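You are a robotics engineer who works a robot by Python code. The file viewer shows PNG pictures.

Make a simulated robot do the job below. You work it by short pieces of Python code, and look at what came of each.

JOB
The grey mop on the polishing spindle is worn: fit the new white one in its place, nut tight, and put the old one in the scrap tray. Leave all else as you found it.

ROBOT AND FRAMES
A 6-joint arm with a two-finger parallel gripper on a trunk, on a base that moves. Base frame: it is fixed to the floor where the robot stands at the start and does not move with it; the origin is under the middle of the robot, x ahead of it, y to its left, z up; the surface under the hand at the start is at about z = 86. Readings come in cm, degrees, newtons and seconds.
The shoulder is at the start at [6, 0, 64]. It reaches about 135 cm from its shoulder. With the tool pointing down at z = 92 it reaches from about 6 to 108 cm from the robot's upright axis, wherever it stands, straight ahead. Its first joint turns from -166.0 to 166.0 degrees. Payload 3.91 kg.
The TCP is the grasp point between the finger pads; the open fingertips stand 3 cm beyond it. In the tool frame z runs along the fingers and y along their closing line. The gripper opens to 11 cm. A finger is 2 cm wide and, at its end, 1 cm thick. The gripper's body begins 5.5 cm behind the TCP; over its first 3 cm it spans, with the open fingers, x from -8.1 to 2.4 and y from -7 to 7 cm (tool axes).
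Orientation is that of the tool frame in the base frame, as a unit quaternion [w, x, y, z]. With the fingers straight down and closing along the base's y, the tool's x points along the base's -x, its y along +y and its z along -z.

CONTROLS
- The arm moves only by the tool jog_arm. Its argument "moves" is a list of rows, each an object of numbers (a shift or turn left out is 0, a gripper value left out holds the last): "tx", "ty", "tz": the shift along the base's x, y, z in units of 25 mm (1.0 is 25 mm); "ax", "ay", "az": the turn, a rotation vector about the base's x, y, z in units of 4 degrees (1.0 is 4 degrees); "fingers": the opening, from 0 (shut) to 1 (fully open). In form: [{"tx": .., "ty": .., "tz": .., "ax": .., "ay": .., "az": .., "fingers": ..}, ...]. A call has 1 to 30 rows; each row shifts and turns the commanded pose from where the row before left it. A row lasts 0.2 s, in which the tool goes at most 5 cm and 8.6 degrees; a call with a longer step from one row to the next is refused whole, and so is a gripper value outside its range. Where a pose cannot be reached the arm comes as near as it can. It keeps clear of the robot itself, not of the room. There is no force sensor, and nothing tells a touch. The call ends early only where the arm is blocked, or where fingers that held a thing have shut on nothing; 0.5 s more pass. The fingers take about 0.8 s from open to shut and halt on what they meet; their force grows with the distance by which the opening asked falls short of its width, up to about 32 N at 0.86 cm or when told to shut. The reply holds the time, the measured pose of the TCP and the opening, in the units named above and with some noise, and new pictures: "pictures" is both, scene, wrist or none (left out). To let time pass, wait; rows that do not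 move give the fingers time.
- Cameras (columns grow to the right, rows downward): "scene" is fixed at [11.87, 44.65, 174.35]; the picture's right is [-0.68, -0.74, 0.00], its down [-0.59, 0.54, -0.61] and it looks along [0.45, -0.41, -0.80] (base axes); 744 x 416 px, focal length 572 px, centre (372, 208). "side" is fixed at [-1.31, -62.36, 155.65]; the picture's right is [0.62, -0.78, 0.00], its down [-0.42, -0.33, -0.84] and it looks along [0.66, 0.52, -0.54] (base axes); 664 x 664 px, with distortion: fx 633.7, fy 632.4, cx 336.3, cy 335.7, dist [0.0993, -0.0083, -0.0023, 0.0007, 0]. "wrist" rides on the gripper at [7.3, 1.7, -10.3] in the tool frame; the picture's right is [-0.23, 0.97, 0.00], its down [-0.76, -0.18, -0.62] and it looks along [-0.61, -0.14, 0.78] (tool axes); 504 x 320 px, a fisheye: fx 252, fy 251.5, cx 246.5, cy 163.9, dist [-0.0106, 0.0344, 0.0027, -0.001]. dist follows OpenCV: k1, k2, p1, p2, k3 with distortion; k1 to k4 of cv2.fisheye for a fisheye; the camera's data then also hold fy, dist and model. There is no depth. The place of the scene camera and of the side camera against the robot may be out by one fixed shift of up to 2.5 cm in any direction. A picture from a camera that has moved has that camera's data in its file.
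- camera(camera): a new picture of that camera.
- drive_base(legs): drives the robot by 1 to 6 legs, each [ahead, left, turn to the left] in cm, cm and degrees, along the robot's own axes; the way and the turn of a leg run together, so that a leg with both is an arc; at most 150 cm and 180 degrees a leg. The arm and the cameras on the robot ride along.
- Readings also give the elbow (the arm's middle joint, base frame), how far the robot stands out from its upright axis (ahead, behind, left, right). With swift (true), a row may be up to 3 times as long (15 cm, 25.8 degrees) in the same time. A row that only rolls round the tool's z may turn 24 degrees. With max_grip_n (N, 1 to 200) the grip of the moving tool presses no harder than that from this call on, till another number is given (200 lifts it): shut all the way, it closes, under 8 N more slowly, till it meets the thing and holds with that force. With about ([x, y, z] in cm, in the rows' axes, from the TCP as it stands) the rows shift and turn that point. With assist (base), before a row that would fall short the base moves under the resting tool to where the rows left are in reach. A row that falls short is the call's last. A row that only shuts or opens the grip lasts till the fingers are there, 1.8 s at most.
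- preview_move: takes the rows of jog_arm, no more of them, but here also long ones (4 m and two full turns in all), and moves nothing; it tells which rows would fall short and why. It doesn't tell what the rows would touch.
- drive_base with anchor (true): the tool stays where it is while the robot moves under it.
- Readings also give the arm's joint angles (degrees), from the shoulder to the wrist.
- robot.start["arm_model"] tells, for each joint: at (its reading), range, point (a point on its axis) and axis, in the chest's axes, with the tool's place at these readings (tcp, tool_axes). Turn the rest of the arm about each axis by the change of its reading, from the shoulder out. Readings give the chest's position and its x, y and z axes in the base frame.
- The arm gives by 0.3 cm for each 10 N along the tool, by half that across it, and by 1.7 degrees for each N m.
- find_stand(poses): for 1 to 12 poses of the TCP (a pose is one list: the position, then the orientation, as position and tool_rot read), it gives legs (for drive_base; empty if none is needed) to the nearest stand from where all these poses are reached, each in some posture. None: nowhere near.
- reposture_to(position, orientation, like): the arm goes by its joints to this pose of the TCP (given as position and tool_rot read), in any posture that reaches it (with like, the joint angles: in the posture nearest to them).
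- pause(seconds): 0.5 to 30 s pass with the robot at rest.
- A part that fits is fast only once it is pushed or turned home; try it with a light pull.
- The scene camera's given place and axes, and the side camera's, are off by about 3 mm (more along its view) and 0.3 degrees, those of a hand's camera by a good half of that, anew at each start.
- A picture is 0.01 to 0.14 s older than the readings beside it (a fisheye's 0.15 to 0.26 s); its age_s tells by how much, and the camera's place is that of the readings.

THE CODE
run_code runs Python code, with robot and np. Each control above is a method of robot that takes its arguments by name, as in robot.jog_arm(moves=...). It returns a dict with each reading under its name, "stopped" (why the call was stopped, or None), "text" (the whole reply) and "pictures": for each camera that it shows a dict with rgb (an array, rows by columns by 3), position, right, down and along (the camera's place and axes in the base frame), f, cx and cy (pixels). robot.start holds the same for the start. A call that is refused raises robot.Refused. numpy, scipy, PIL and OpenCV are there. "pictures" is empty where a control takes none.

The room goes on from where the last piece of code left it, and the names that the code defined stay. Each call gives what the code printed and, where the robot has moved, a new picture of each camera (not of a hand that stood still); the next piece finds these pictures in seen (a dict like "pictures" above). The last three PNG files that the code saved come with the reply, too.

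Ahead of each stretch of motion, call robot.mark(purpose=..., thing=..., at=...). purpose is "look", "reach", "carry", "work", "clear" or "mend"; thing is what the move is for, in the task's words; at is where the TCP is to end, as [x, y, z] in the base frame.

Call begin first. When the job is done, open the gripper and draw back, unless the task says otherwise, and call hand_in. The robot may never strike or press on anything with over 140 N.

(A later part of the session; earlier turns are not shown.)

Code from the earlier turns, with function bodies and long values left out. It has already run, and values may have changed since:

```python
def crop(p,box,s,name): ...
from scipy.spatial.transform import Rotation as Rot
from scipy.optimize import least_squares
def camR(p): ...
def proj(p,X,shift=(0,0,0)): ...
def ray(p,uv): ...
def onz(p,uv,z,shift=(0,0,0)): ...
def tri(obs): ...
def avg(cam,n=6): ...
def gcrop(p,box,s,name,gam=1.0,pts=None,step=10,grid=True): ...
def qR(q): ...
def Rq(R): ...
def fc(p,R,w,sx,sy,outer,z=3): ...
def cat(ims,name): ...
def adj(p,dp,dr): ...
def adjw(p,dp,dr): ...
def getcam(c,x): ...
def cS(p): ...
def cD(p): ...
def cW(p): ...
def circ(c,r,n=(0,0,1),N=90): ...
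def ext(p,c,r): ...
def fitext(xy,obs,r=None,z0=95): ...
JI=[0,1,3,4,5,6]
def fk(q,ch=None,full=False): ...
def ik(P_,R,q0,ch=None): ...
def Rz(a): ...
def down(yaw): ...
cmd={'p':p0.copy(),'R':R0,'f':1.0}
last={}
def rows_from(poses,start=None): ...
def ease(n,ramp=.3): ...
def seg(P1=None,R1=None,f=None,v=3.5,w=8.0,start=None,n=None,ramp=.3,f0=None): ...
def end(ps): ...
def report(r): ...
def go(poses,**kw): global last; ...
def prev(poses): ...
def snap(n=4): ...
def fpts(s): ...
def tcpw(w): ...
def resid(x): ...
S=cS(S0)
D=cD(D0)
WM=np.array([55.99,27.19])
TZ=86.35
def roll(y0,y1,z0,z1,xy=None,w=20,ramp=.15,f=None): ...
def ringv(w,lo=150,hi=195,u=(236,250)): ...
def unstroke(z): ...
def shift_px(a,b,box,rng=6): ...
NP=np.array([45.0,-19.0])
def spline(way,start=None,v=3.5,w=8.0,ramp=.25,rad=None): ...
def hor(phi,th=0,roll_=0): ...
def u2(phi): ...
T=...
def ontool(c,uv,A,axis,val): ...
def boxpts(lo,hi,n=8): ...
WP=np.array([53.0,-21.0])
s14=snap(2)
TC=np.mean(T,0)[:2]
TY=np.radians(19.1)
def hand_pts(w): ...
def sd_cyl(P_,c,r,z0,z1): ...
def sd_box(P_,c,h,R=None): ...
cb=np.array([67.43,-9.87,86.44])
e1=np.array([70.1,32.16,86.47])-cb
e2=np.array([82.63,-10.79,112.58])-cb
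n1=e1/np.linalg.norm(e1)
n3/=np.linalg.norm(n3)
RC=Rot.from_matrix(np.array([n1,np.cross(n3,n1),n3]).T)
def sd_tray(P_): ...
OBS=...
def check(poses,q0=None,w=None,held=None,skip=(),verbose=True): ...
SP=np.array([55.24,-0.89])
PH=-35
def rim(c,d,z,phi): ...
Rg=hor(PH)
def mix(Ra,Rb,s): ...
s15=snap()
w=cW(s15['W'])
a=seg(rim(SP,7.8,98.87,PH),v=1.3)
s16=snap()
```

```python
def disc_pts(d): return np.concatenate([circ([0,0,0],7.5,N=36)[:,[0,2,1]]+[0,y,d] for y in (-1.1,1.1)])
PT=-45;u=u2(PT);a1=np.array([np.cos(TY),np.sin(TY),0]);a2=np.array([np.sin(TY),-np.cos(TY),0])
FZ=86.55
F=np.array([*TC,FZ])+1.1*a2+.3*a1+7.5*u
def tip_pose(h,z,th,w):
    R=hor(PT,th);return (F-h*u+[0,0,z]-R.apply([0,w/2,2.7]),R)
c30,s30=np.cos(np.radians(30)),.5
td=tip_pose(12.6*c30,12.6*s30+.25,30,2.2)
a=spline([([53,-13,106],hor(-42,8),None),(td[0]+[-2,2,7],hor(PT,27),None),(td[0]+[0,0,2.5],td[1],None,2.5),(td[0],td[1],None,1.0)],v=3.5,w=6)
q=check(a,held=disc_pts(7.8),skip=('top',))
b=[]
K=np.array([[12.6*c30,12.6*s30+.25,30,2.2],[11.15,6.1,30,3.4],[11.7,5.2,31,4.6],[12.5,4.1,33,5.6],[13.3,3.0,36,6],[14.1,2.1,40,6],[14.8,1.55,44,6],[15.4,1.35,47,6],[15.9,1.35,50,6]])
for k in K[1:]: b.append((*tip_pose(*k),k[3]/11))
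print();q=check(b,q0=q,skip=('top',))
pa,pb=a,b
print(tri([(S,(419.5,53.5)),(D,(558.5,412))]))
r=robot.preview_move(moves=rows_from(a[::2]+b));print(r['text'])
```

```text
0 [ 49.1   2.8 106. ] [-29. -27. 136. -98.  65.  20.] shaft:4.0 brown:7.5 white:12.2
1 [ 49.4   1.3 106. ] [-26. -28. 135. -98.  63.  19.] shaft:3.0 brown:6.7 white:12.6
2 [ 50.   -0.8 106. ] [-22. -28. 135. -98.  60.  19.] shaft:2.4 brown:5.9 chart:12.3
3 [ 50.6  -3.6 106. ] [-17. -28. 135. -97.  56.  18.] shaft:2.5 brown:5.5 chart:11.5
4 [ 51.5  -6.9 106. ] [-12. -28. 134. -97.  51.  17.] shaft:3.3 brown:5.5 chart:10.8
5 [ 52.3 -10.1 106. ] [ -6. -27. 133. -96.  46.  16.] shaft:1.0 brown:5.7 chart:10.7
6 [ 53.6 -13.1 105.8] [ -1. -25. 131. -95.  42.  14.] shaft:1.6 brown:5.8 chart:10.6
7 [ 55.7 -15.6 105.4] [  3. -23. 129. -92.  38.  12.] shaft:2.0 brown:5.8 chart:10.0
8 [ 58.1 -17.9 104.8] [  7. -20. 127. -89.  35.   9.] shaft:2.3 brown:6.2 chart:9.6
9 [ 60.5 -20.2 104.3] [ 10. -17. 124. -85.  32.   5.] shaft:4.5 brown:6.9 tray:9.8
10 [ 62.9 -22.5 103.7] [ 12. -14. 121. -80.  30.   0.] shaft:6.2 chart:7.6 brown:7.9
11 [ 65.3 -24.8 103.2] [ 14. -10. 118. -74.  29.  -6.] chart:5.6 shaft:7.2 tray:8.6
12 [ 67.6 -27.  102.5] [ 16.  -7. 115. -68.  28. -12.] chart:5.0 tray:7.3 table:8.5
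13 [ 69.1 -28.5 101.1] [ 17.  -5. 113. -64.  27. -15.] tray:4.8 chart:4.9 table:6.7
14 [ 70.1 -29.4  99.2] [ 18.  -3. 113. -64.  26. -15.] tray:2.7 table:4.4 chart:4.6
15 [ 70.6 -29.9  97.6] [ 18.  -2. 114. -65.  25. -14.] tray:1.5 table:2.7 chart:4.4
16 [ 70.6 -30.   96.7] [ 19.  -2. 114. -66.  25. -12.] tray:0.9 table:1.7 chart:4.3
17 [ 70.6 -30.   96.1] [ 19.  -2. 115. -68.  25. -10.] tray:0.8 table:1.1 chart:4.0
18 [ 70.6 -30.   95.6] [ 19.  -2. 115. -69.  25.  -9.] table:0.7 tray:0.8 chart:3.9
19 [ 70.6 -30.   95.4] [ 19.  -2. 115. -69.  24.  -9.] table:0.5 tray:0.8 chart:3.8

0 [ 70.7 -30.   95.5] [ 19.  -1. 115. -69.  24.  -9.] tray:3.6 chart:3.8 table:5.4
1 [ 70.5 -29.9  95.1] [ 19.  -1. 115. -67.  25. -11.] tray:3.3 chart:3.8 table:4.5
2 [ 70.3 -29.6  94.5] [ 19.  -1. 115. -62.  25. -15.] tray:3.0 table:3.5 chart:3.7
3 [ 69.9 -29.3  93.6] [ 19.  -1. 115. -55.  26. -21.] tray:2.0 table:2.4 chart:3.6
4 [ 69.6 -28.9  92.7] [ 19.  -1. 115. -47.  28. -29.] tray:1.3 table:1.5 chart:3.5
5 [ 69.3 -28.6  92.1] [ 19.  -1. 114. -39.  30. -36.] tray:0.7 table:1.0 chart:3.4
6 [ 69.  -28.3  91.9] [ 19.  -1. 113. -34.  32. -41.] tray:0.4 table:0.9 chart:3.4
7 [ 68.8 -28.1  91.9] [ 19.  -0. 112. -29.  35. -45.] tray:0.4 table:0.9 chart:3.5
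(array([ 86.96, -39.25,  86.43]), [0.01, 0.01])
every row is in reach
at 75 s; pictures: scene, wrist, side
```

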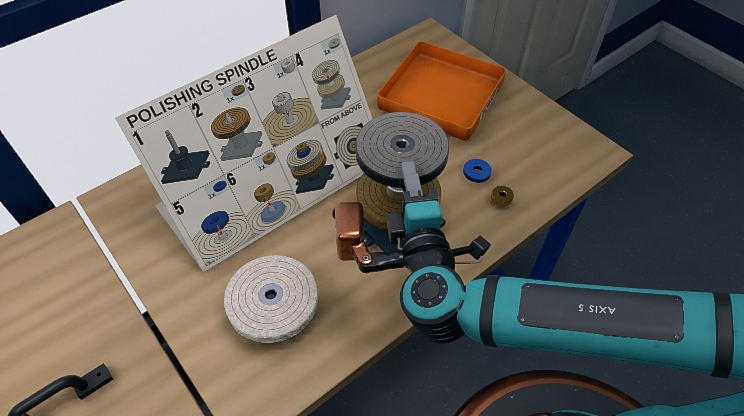

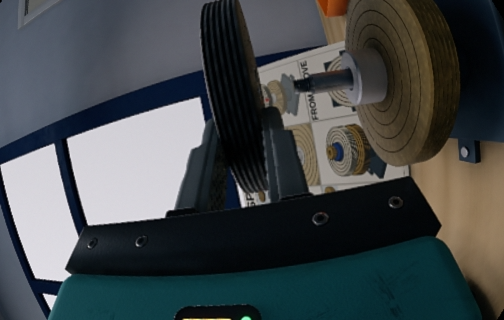

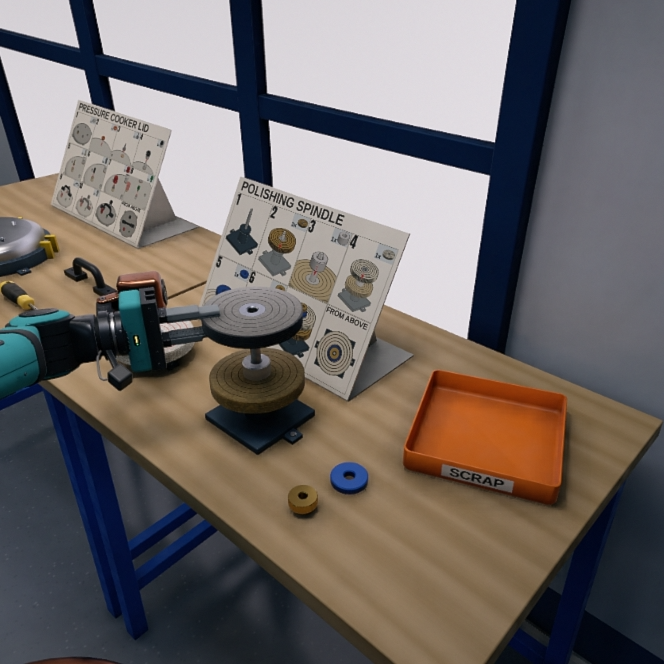

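```python
a=spline([([53,-12,109],hor(-42,10),None),(td[0]+[-2,2,8],hor(PT,27),None),(td[0]+[0,0,2.5],td[1],None,2.5),(td[0],td[1],None,1.0)],v=3.5,w=6)
q=check(a,held=disc_pts(7.8),skip=('top',))
robot.mark(purpose='carry',thing='grey mop',at=list(td[0]))
go(a)
s18=snap();print(tcpw(s18['W'])[0],fk(last['joint angles'])[0])
w=cW(s18['W'])
Rt=Rot.from_euler('z',TY)
tp=np.array([*TC,0])+Rt.apply(boxpts((-10.6,-10.6,FZ),(10.6,10.6,89.95),30))
dp=cmd['p']+cmd['R'].apply(disc_pts(7.8))
gcrop(w,(100,0,504,230),3.5,'a.png',.55,pts=proj(w,np.r_[tp,dp]),grid=False)
cat([gcrop(s18['S'],(365,20,515,170),5,'b.png',.7,pts=proj(S,np.r_[tp,dp]),grid=False),gcrop(s18['D'],(390,330,580,520),4,'b.png',.7,pts=proj(D,np.r_[tp,dp]),grid=False)],'b.png')
cat([gcrop(s18['S'],(375,150,425,200),13,'c.png',.8),gcrop(s18['D'],(230,325,280,375),13,'c.png',.8)],'c.png')
```

```text
0 [ 49.1   2.8 106.2] [-29. -28. 135. -98.  65.  19.] shaft:4.1 brown:7.6 white:12.3
1 [ 49.5   1.3 106.4] [-26. -28. 135. -97.  63.  18.] shaft:3.2 brown:7.1 white:13.1
2 [ 50.   -0.9 106.9] [-22. -28. 134. -96.  60.  17.] shaft:3.0 brown:6.8 chart:12.6
3 [ 50.8  -3.7 107.4] [-17. -28. 133. -94.  55.  15.] shaft:3.8 brown:7.0 chart:12.0
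4 [ 51.7  -7.  108. ] [-11. -28. 131. -92.  51.  12.] shaft:4.3 brown:7.8 chart:11.5
5 [ 52.6 -10.2 108.6] [ -6. -27. 129. -89.  46.   8.] shaft:3.8 brown:8.6 chart:11.5
6 [ 54.2 -13.1 108.5] [ -1. -25. 127. -87.  42.   6.] shaft:4.2 brown:8.8 chart:11.1
7 [ 56.5 -15.5 107.8] [  3. -22. 126. -84.  38.   4.] shaft:4.8 brown:8.4 chart:10.2
8 [ 58.8 -17.9 106.9] [  7. -19. 123. -81.  35.   1.] shaft:5.0 brown:8.3 chart:9.9
9 [ 61.2 -20.4 106.1] [ 10. -16. 121. -78.  33.  -2.] shaft:6.4 brown:8.8 chart:10.2
10 [ 63.5 -22.8 105.2] [ 12. -13. 119. -74.  31.  -6.] shaft:7.5 chart:7.8 brown:9.6
11 [ 65.9 -25.2 104.4] [ 15. -10. 116. -69.  29. -11.] chart:5.8 shaft:8.4 tray:9.7
12 [ 68.  -27.3 103.4] [ 16.  -7. 113. -64.  28. -15.] chart:5.3 tray:7.6 table:9.2
13 [ 69.3 -28.7 101.6] [ 17.  -5. 113. -63.  27. -16.] tray:5.0 chart:5.1 table:7.1
14 [ 70.1 -29.4  99.4] [ 18.  -3. 113. -63.  26. -15.] tray:2.8 table:4.6 chart:4.7
15 [ 70.6 -29.9  97.7] [ 18.  -2. 114. -65.  25. -14.] tray:1.6 table:2.8 chart:4.4
16 [ 70.6 -30.   96.7] [ 19.  -2. 114. -66.  25. -12.] tray:1.0 table:1.8 chart:4.3
17 [ 70.6 -30.   96.1] [ 19.  -2. 115. -68.  25. -10.] tray:0.8 table:1.1 chart:4.1
18 [ 70.6 -30.   95.7] [ 19.  -2. 115. -69.  25.  -9.] table:0.7 tray:0.8 chart:3.9
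19 [ 70.6 -30.   95.4] [ 19.  -2. 115. -69.  24.  -9.] table:0.5 tray:0.8 chart:3.8
t 79.8 pos [ 70.67 -29.98  95.28] err [ 0.03  0.02 -0.12] rerr [-0.07 -0.    0.22] w 2.17 q [ 18.7  -1.9   0.  115.5 -69.2  24.1  -8.8] 
[ 70.65 -30.06  95.33] [ 70.28 -30.02  95.51]
at 80 s; pictures: scene, wrist, side, a.png, b.png, c.png
```

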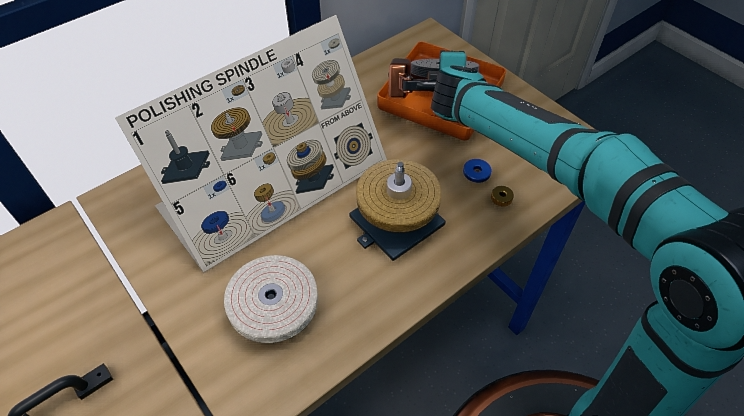

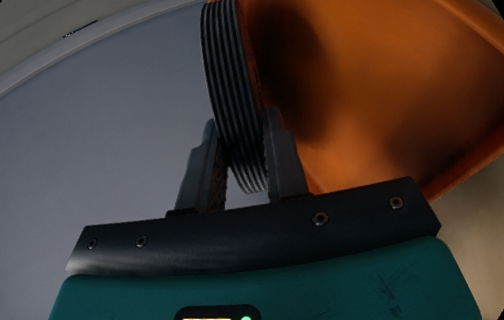

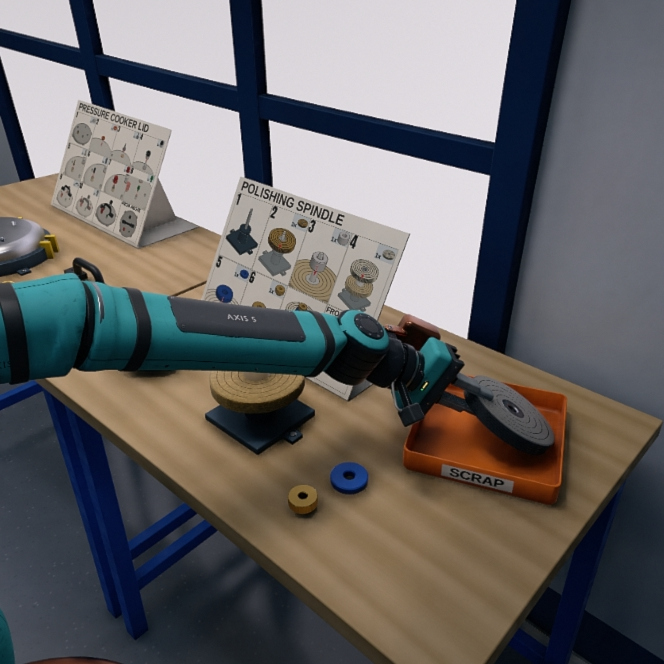

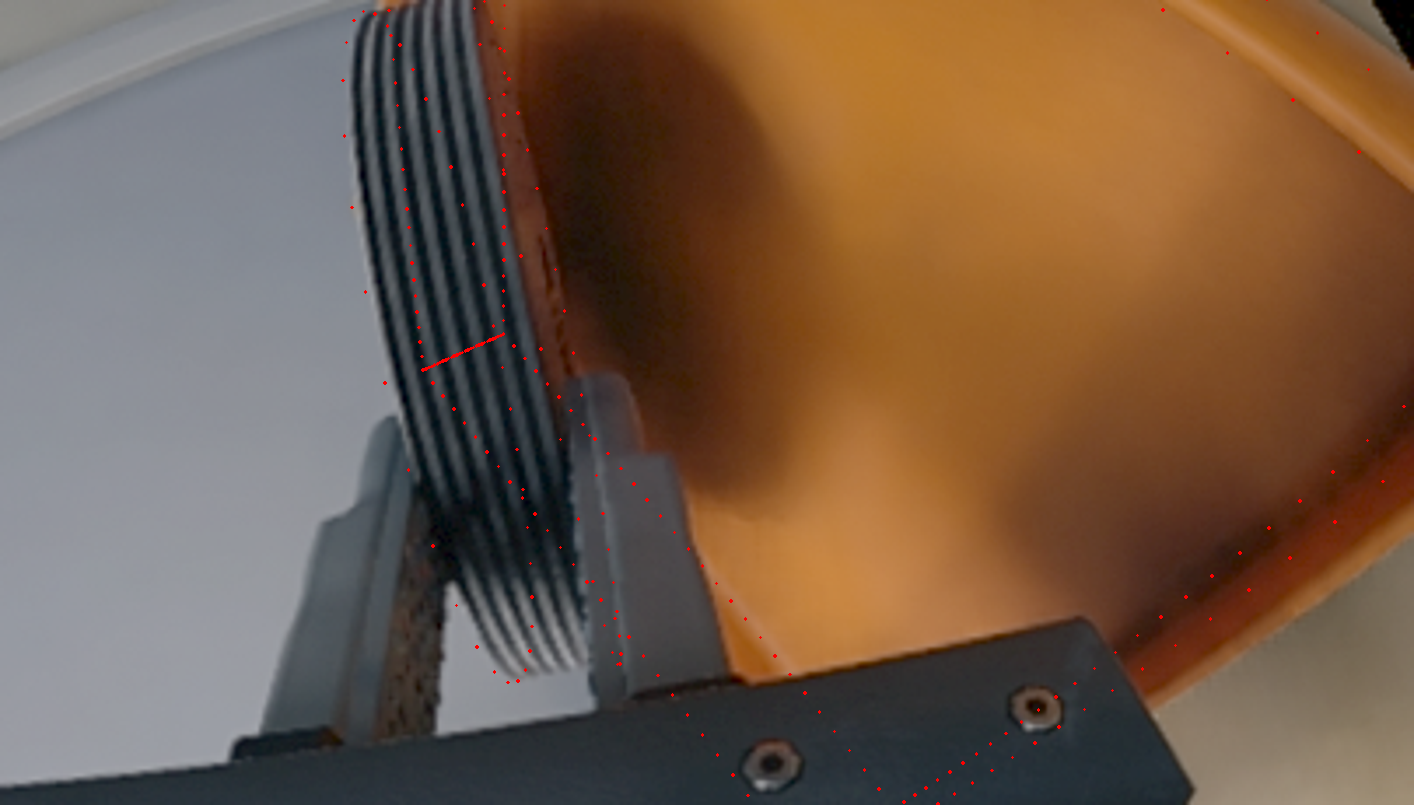

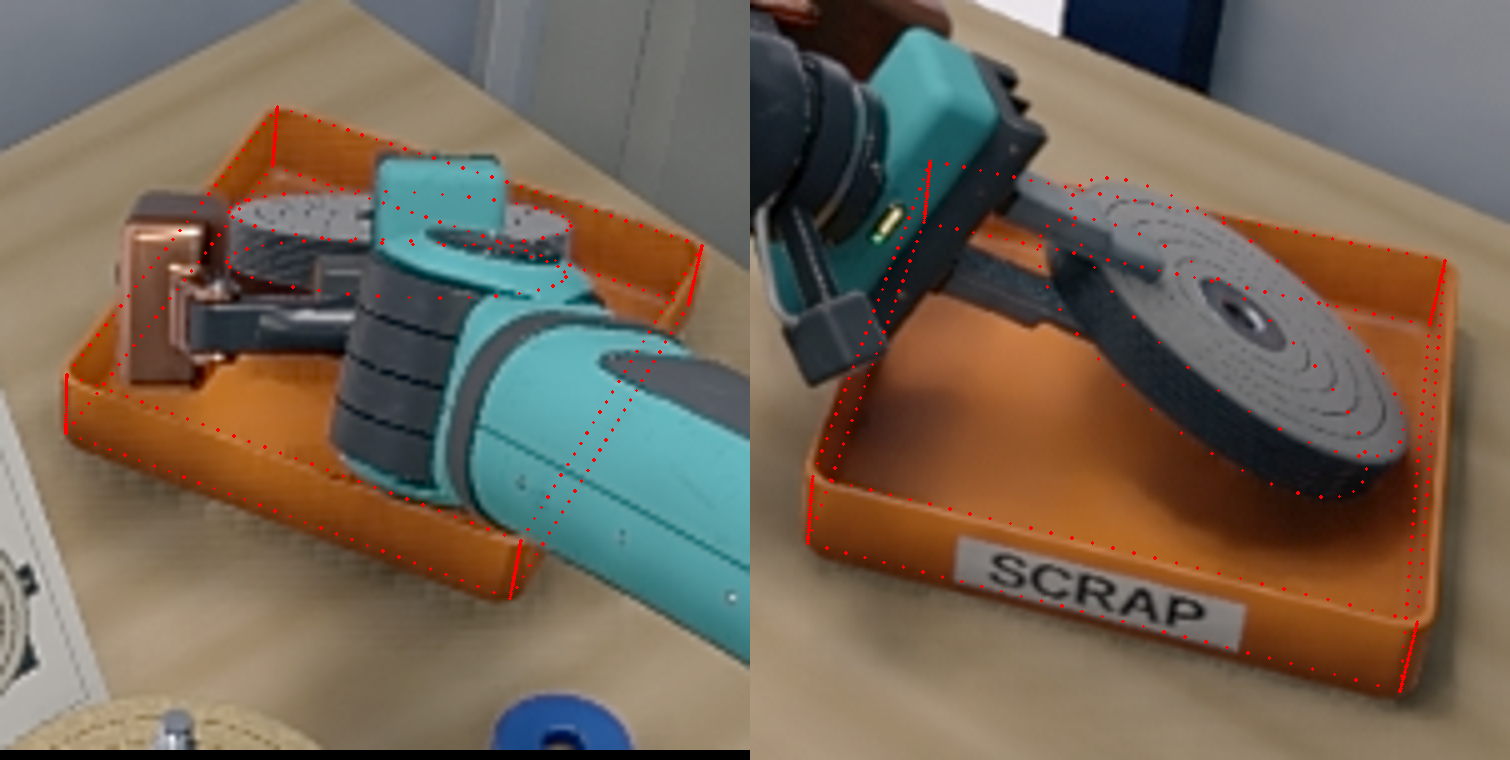

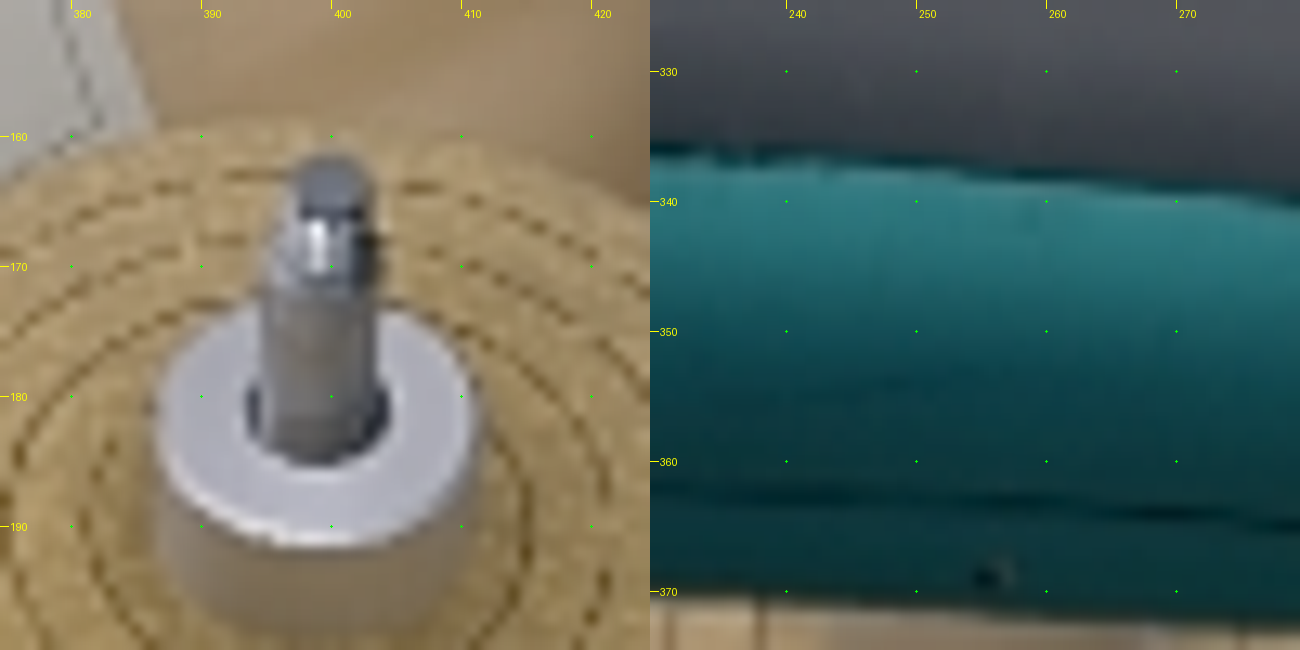

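```python
K=np.array([[11.0,6.3,30,3.0],[11.25,5.85,30,3.8],[11.7,5.15,31,4.7],[12.4,4.1,33,5.6],[13.1,3.05,36,6],[13.8,2.2,40,6],[14.4,1.65,44,6],[14.9,1.45,47,6],[15.4,1.4,50,6],[15.9,1.6,52,6],[16.5,2.2,53,6],[17.2,3.2,53,6],[17.9,4.6,52,6],[18.3,6.0,50,6]])
b=[(*tip_pose(*k),k[3]/11) for k in K]
check(b,skip=('top',))
robot.mark(purpose='carry',thing='grey mop',at=list(b[8][0]))
go(b[:9])
s19=snap(2)
gcrop(s19['W'],(100,0,504,230),3,'a.png',.55,grid=False)
gcrop(s19['D'],(390,330,580,520),4,'b.png',.7,grid=False)
```

```text
0 [ 70.7 -30.1  95.5] [ 19.  -1. 115. -69.  24.  -9.] tray:3.6 chart:3.8 table:5.6
1 [ 70.7 -30.   95.4] [ 19.  -1. 115. -69.  24.  -9.] tray:3.5 chart:3.8 table:5.2
2 [ 70.6 -29.9  95.1] [ 19.  -1. 115. -67.  25. -11.] tray:3.3 chart:3.8 table:4.5
3 [ 70.3 -29.7  94.5] [ 19.  -1. 115. -62.  25. -15.] tray:3.0 table:3.5 chart:3.7
4 [ 70.1 -29.4  93.6] [ 19.  -1. 115. -55.  26. -21.] tray:2.1 table:2.4 chart:3.6
5 [ 69.8 -29.1  92.8] [ 19.  -1. 114. -47.  28. -29.] tray:1.5 table:1.6 chart:3.6
6 [ 69.5 -28.9  92.2] [ 19.  -1. 113. -39.  30. -37.] tray:1.1 table:1.1 chart:3.6
7 [ 69.3 -28.7  92. ] [ 19.  -0. 112. -33.  32. -42.] tray:0.8 table:1.0 chart:3.6
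8 [ 69.1 -28.5  91.9] [ 20.  -0. 111. -29.  35. -46.] tray:0.7 table:1.0 chart:3.7
9 [ 68.9 -28.2  92.1] [ 20.  -0. 111. -26.  37. -48.] tray:0.5 table:1.2 chart:3.7
10 [ 68.5 -27.9  92.7] [ 20.  -0. 110. -24.  39. -50.] tray:0.5 table:1.8 chart:3.8
11 [ 68.  -27.4  93.7] [ 19.  -1. 110. -24.  40. -50.] tray:1.0 table:2.8 chart:3.8
12 [ 67.5 -26.8  95.1] [ 19.  -2. 110. -25.  40. -49.] tray:1.2 chart:3.8 table:4.2
13 [ 67.1 -26.4  96.5] [ 18.  -4. 110. -27.  40. -48.] tray:2.1 chart:3.9 table:5.6
t 82.1 pos [ 69.14 -28.53  92.07] err [ 0.01 -0.04  0.12] rerr [-0.12 -0.01  0.13] w 6.02 q [ 19.7  -0.5   0.  111.7 -28.7  34.8 -46. ]
at 82 s; pictures: scene, wrist, side, a.png, b.png
```

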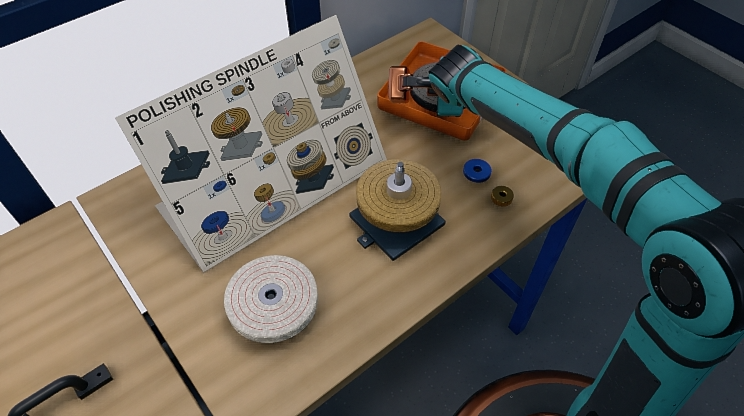

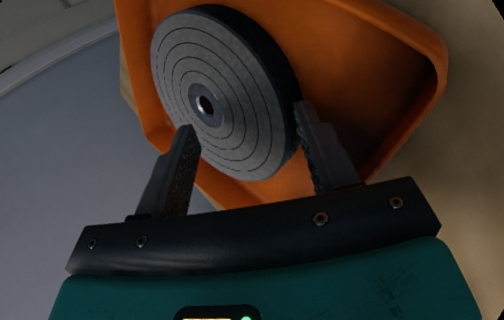

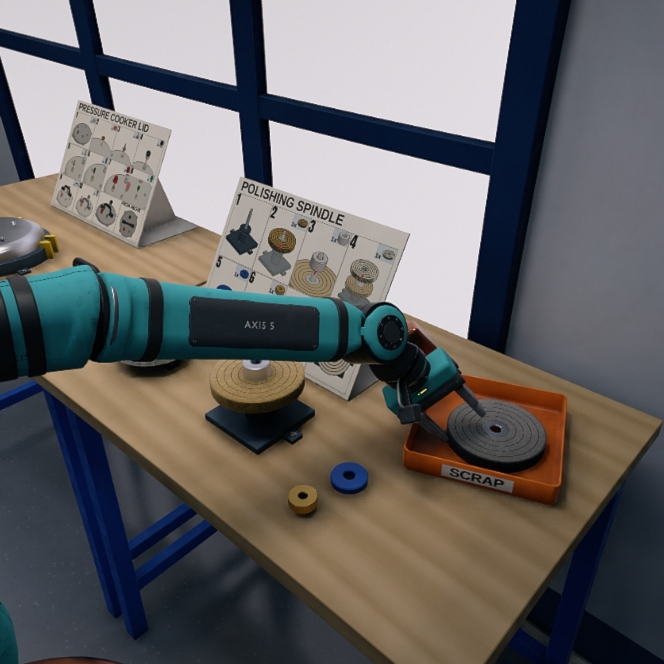

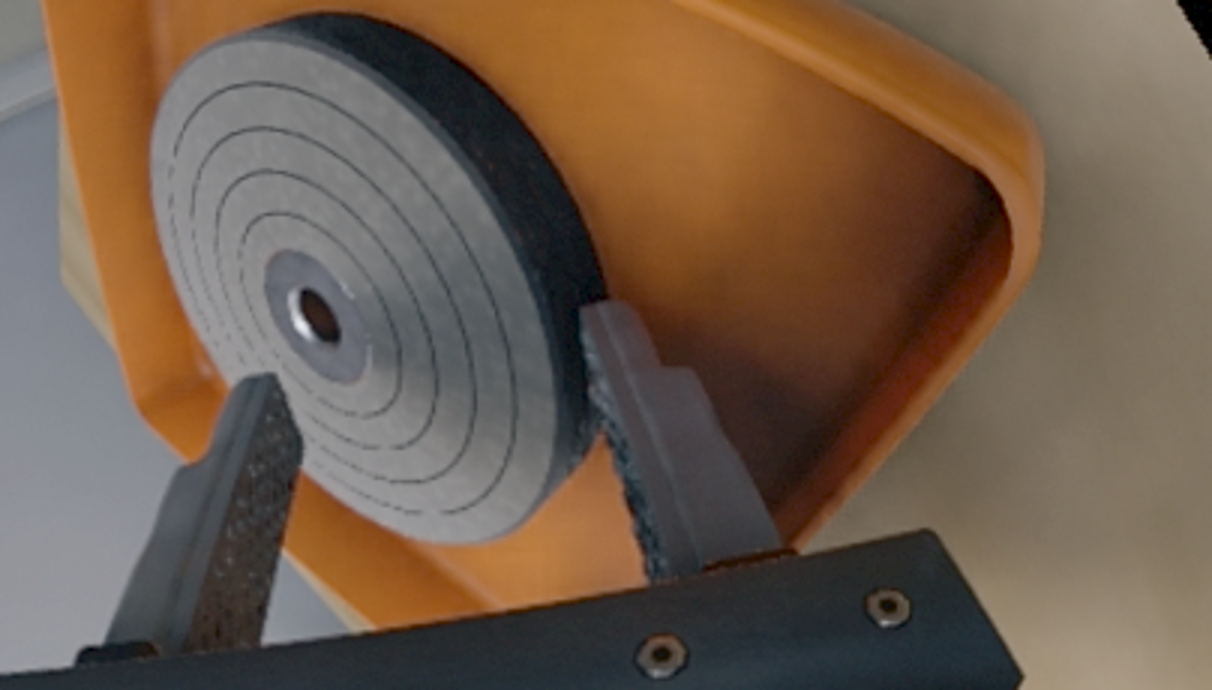

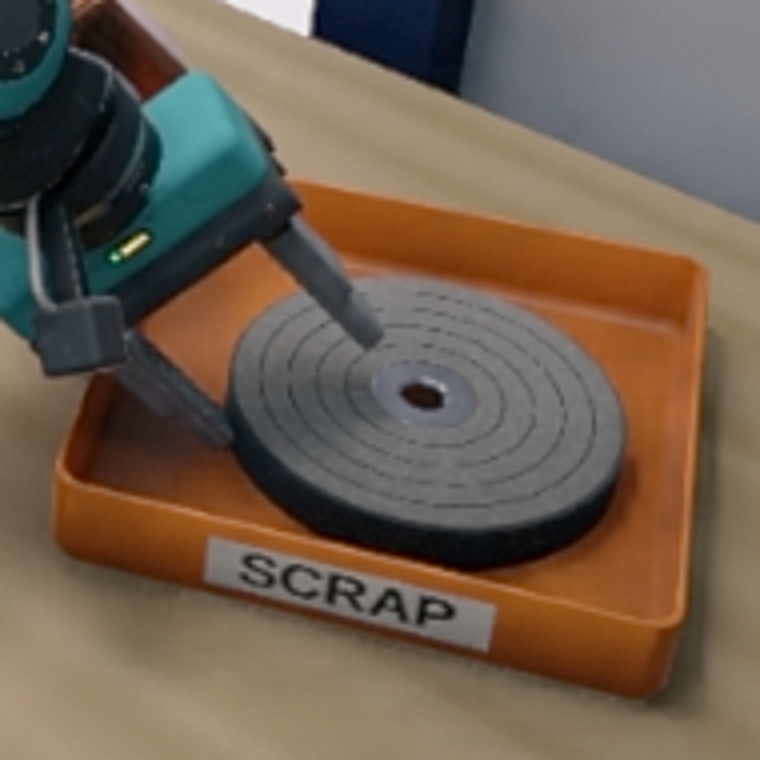

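```python
w=cW(s19['W'])
c,e=tri([(w,(205.5,104.7)),(D,(495.5,428))]);print(c,e,'h',(F-c)@u)
def fitcirc(obs,c0,r=7.4,n0=(0,0),fixr=True,prior=None):
    def f(v):
        n=np.array([v[3],v[4],1]);out=[]
        for p,uvs in obs:
            q=proj(p,circ(v[:3],r if fixr else v[5],n,N=720))
            for uv in uvs:
                d=np.linalg.norm(q-uv,axis=1);i=d.argmin();t=q[(i+1)%720]-q[i-1];t/=np.linalg.norm(t);e=q[i]-uv
                out.append(t[0]*e[1]-t[1]*e[0])
        return np.r_[out,(v[5]-r)*.01]
    s=least_squares(f,np.r_[c0,n0,r]);return s.x,s.fun
wp=[(100+x/3-.5,y/3-.5) for x,y in [(152,170),(175,95),(260,35),(370,85),(480,210),(553,380),(530,510),(470,544),(350,500),(215,360)]]
dp_=[(390+x/4-.5,330+y/4-.5) for x,y in [(231,375),(290,297),(420,274),(540,315),(615,400),(610,480),(470,532),(330,495),(255,435)]]
print(fitcirc([(w,wp),(D,dp_)],c))
```

```text
[ 74.62 -33.79  88.09] [0.15, 0.15] h 7.208567700158234
(array([ 74.29, -33.73,  88.3 ,   0.01,  -0.02,   7.4 ]), array([-0.64,  1.23, -2.74,  0.2 ,  1.44, -1.64, -1.8 , -0.92,  1.95,  0.57,  0.78,  0.42, -2.08, -2.34, -1.39, -1.59, -0.  ,  1.  ,  1.15,  0.  ]))
at 82 s; pictures: none, as the robot has not moved
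```

```python
PW=-25;Rw=hor(PW,8)
a=spline([([62,-22,106],hor(-44,35),.53),([52,-5,110],hor(-38,22),.53),([42.5,22,103],hor(-28,10),.53),(rim(WM,13.5,96,PW),Rw,.53,3),(rim(WM,11.8,92.3,PW),Rw,.53,1.8)],v=4.5,w=6,start=end(b),ramp=.15)
check(b[9:]+a,skip=('top',));prev(b[9:]+a)
```

```text
0 [ 68.9 -28.2  92.1] [ 20.  -0. 111. -26.  37. -48.] tray:0.5 table:1.2 chart:3.7
1 [ 68.5 -27.9  92.7] [ 20.  -0. 110. -24.  39. -50.] tray:0.5 table:1.8 chart:3.8
2 [ 68.  -27.4  93.7] [ 19.  -1. 110. -24.  40. -50.] tray:1.0 table:2.8 chart:3.8
3 [ 67.5 -26.8  95.1] [ 19.  -2. 110. -25.  40. -49.] tray:1.2 chart:3.8 table:4.2
4 [ 67.1 -26.4  96.5] [ 18.  -4. 110. -27.  40. -48.] tray:2.1 chart:3.9 table:5.6
5 [ 66.5 -25.9  97.6] [ 18.  -5. 111. -29.  39. -46.] tray:3.1 chart:4.0 table:6.6
6 [ 65.4 -25.   99.7] [ 17.  -7. 112. -32.  39. -43.] chart:4.9 tray:5.1 table:8.7
7 [ 63.7 -23.5 102.9] [ 15. -11. 113. -38.  38. -39.] chart:7.4 tray:8.3 brown:10.8
8 [ 61.7 -21.2 105.7] [ 12. -14. 114. -44.  38. -34.] shaft:9.8 chart:10.6 brown:10.7
9 [ 59.5 -17.8 107. ] [  8. -18. 117. -49.  39. -28.] shaft:8.1 brown:10.2 chart:13.4
10 [ 57.3 -14.  107.9] [  3. -21. 119. -55.  41. -23.] shaft:6.3 brown:9.3 chart:16.0
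11 [ 55.1 -10.3 108.8] [ -2. -24. 121. -60.  44. -17.] shaft:5.5 brown:8.8 table:17.7
12 [ 52.9  -6.5 109.5] [ -9. -26. 123. -65.  49. -12.] shaft:5.1 brown:9.4 table:18.5
13 [ 51.2  -2.6 109.3] [-17. -28. 125. -69.  54.  -7.] shaft:3.3 brown:9.3 table:18.4
14 [ 49.7   1.5 108.3] [-24. -28. 127. -73.  59.  -2.] shaft:4.1 brown:8.3 white:16.4
15 [ 48.3   5.5 107.3] [-32. -28. 128. -76.  64.   3.] shaft:7.0 brown:7.3 white:14.4
16 [ 46.9   9.6 106.2] [-40. -27. 129. -78.  70.   8.] brown:7.6 shaft:10.6 white:13.0
17 [ 45.4  13.7 105.2] [-47. -25. 130. -79.  75.  12.] brown:9.7 white:11.8 shaft:14.2
18 [ 44.   17.7 104.1] [-53. -23. 131. -81.  80.  16.] white:10.5 brown:12.9 table:13.4
19 [ 42.9  21.5 102.9] [-58. -21. 131. -81.  83.  19.] white:8.8 table:12.1 brown:16.2
20 [ 42.8  24.3 101.5] [-61. -18. 131. -82.  84.  22.] white:7.0 table:10.6 brown:18.5
21 [43.1 26.8 99.9] [-62. -15. 130. -82.  85.  25.] white:5.4 table:9.0 brown:20.5
22 [43.3 29.3 98.3] [-63. -12. 130. -83.  85.  28.] white:4.1 table:7.3 brown:22.6
23 [43.6 31.6 96.7] [-64.  -9. 129. -83.  86.  30.] white:3.6 table:5.7 brown:24.4
24 [44.1 32.6 95.1] [-64.  -7. 130. -84.  85.  32.] white:3.3 table:4.0 chart:23.8
25 [44.7 32.5 93.7] [-64.  -6. 131. -84.  84.  34.] table:2.6 white:2.7 chart:23.0
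26 [45.1 32.3 92.8] [-63.  -6. 131. -85.  84.  35.] table:1.7 white:2.3 chart:22.5
27 [45.3 32.2 92.3] [-63.  -6. 131. -85.  83.  35.] table:1.2 white:2.0 chart:22.2
every row is in reach
at 82 s; pictures: scene, wrist, side
```

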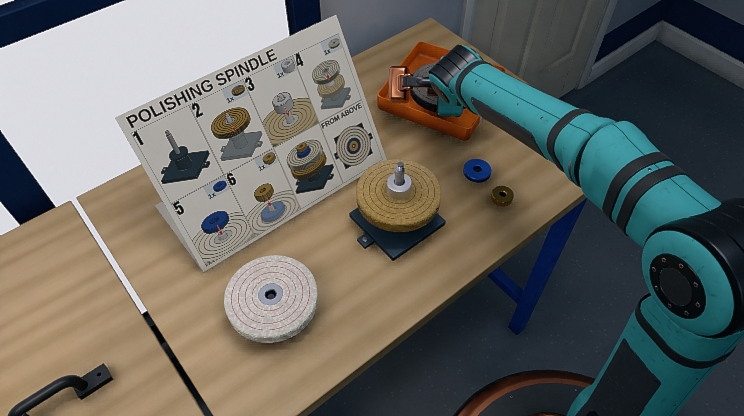

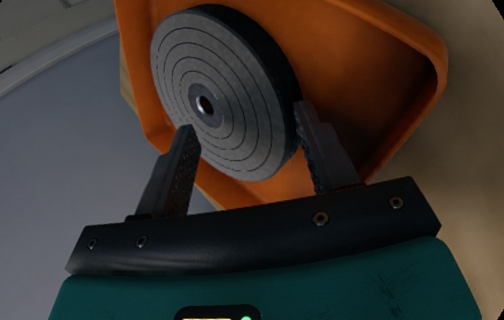

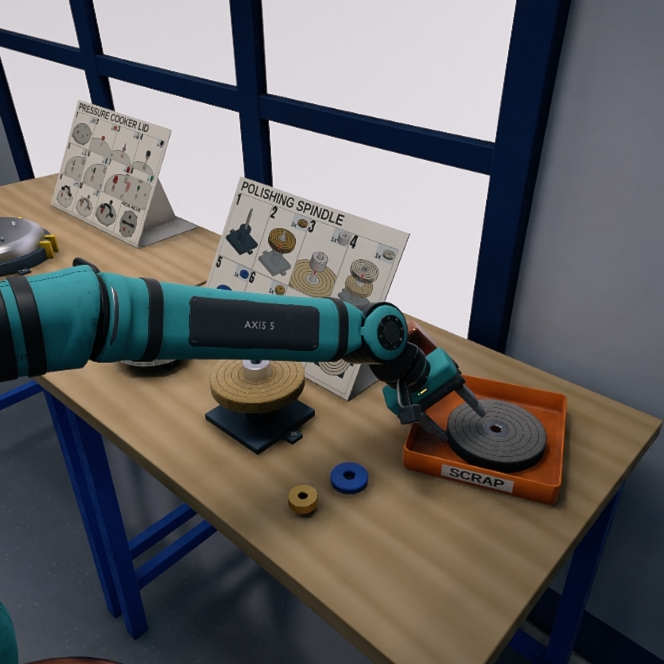

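```python
a=spline([(*tip_pose(16.6,5.0,50,6),.53,2.5),([62,-22,106],hor(-44,35),.53),([52,-5,110.5],hor(-38,22),.53),([42.5,22,103],hor(-28,10),.53),(rim(WM,13.5,96,PW),Rw,.53,3),(rim(WM,11.8,92.3,PW),Rw,.53,1.8)],v=4.5,w=6,ramp=.15)
print(len(a));check(a[:5],skip=('top',))
robot.mark(purpose='reach',thing='white mop',at=list(rim(WM,7.7,91.5,PW)))
go(a)
s20=snap();print(tcpw(s20['W'])[0],fk(last['joint angles'])[0])
w=cW(s20['W'])
gcrop(w,(160,0,400,200),5,'a.png',.5,pts=proj(w,np.concatenate([circ([*WM,z],7.45,N=180) for z in (91.2,89.0)]+[circ([*WM,86.3],4.5)])))
cat([gcrop(s20['S'],(250,275,290,315),16,'b.png',.6),gcrop(s20['D'],(230,325,280,375),13,'c.png',.8)],'b.png')
```

```text
25
0 [ 69.  -28.3  92.6] [ 20.  -0. 111. -28.  36. -46.] tray:0.9 table:1.7 chart:3.7
1 [ 68.6 -28.   93.9] [ 19.  -1. 110. -28.  37. -47.] tray:1.5 table:3.0 chart:4.0
2 [ 67.8 -27.2  96.2] [ 19.  -3. 110. -29.  38. -46.] tray:2.4 chart:4.1 table:5.2
3 [ 65.9 -25.5  99.5] [ 17.  -7. 111. -33.  38. -43.] chart:4.6 tray:4.8 table:8.4
4 [ 63.8 -23.7 102.9] [ 15. -10. 113. -38.  37. -38.] chart:7.3 tray:8.3 brown:10.9
t 88.3 pos [45.33 32.06 92.19] err [ 0.03 -0.12 -0.11] rerr [ 0.27 -0.01 -0.09] w 5.72 q [-62.9  -5.9   0.  131.6 -84.7  83.7  35.6] 
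[45.25 32.24 92.28] [45.08 32.05 92.39]
at 88 s; pictures: scene, wrist, side, a.png, c.png, b.png
```

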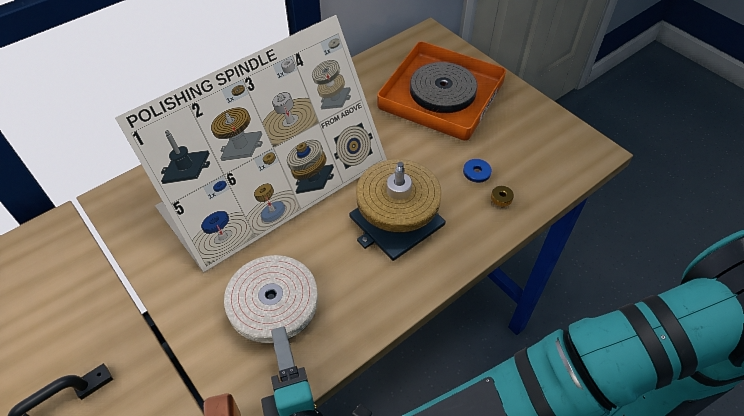

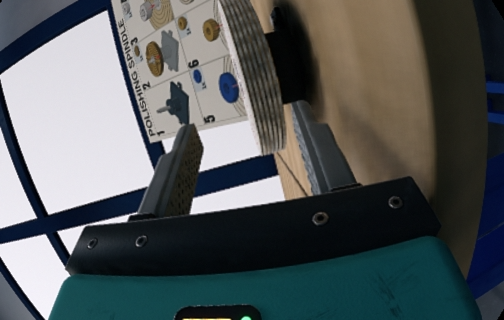

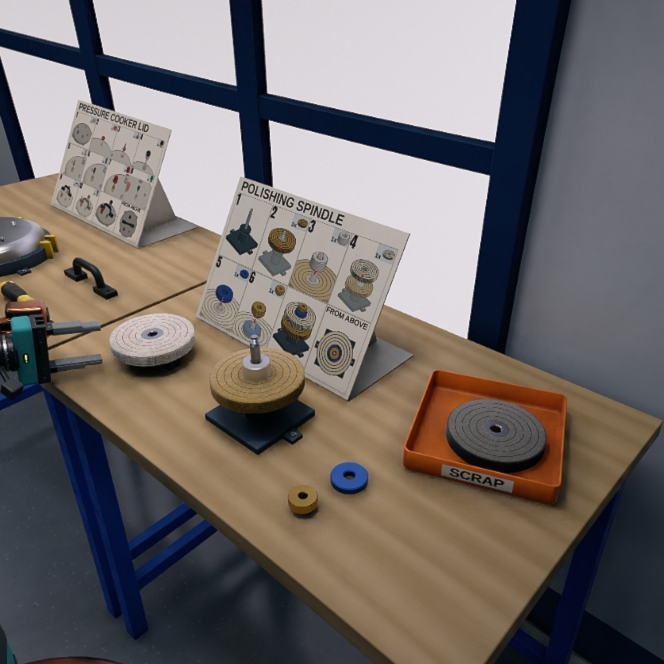

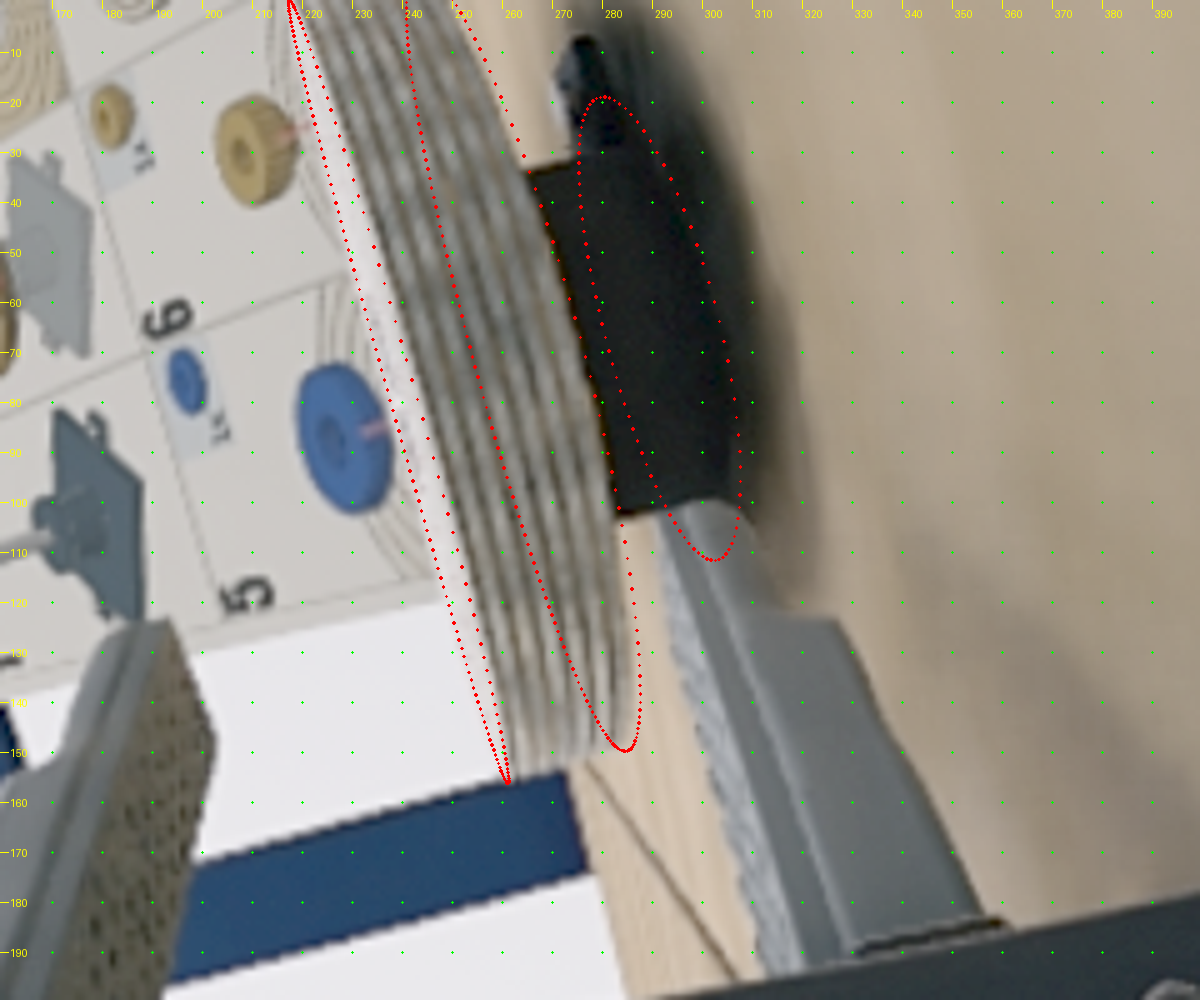

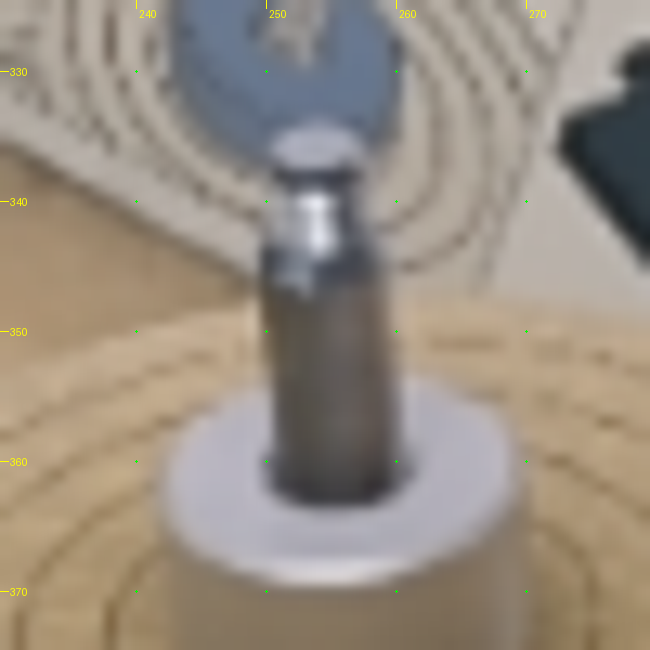

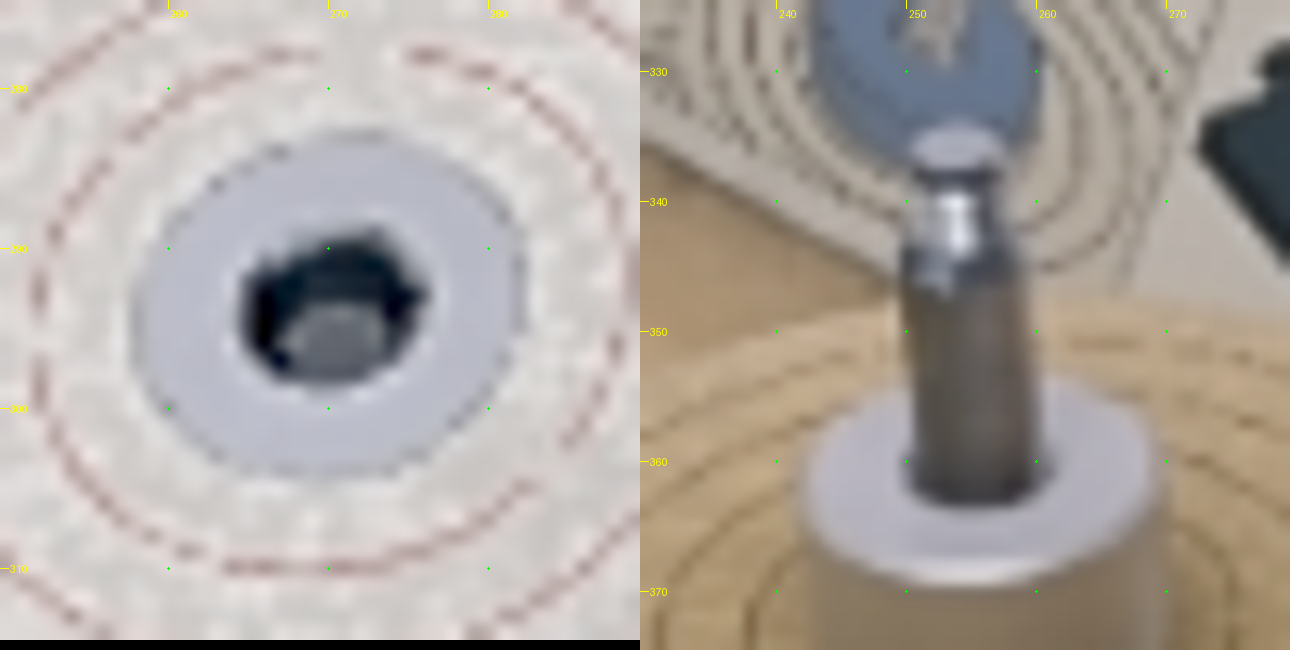

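```python
G=rim(WM,7.6,91.72,PW)
robot.mark(purpose='reach',thing='white mop',at=list(G))
a=spline([(rim(WM,10.8,91.85,PW),Rw,.565),(G,Rw,.565)],v=1.2)
a+=[(G,Rw,f/11) for f in (6.2,5.3,4.5,3.7,3.0,2.4,0)]
go(a)
s21=snap(3);print(tcpw(s21['W'])[0],fk(last['joint angles'])[0])
cat([gcrop(s['W'],(170,0,370,200),4,'a.png',.55,step=20) for s in (s16,s21)],'a.png')
```

```text
t 91.2 pos [49.03 30.42 91.74] err [-0.07  0.02  0.02] rerr [ 0.27 -0.01 -0.09] w 2.18 q [-57.7  -5.2   0.  131.6 -87.7  79.5  35.9] 
[49.01 30.49 91.76] [48.86 30.29 91.81]
at 91 s; pictures: scene, wrist, side, a.png
```

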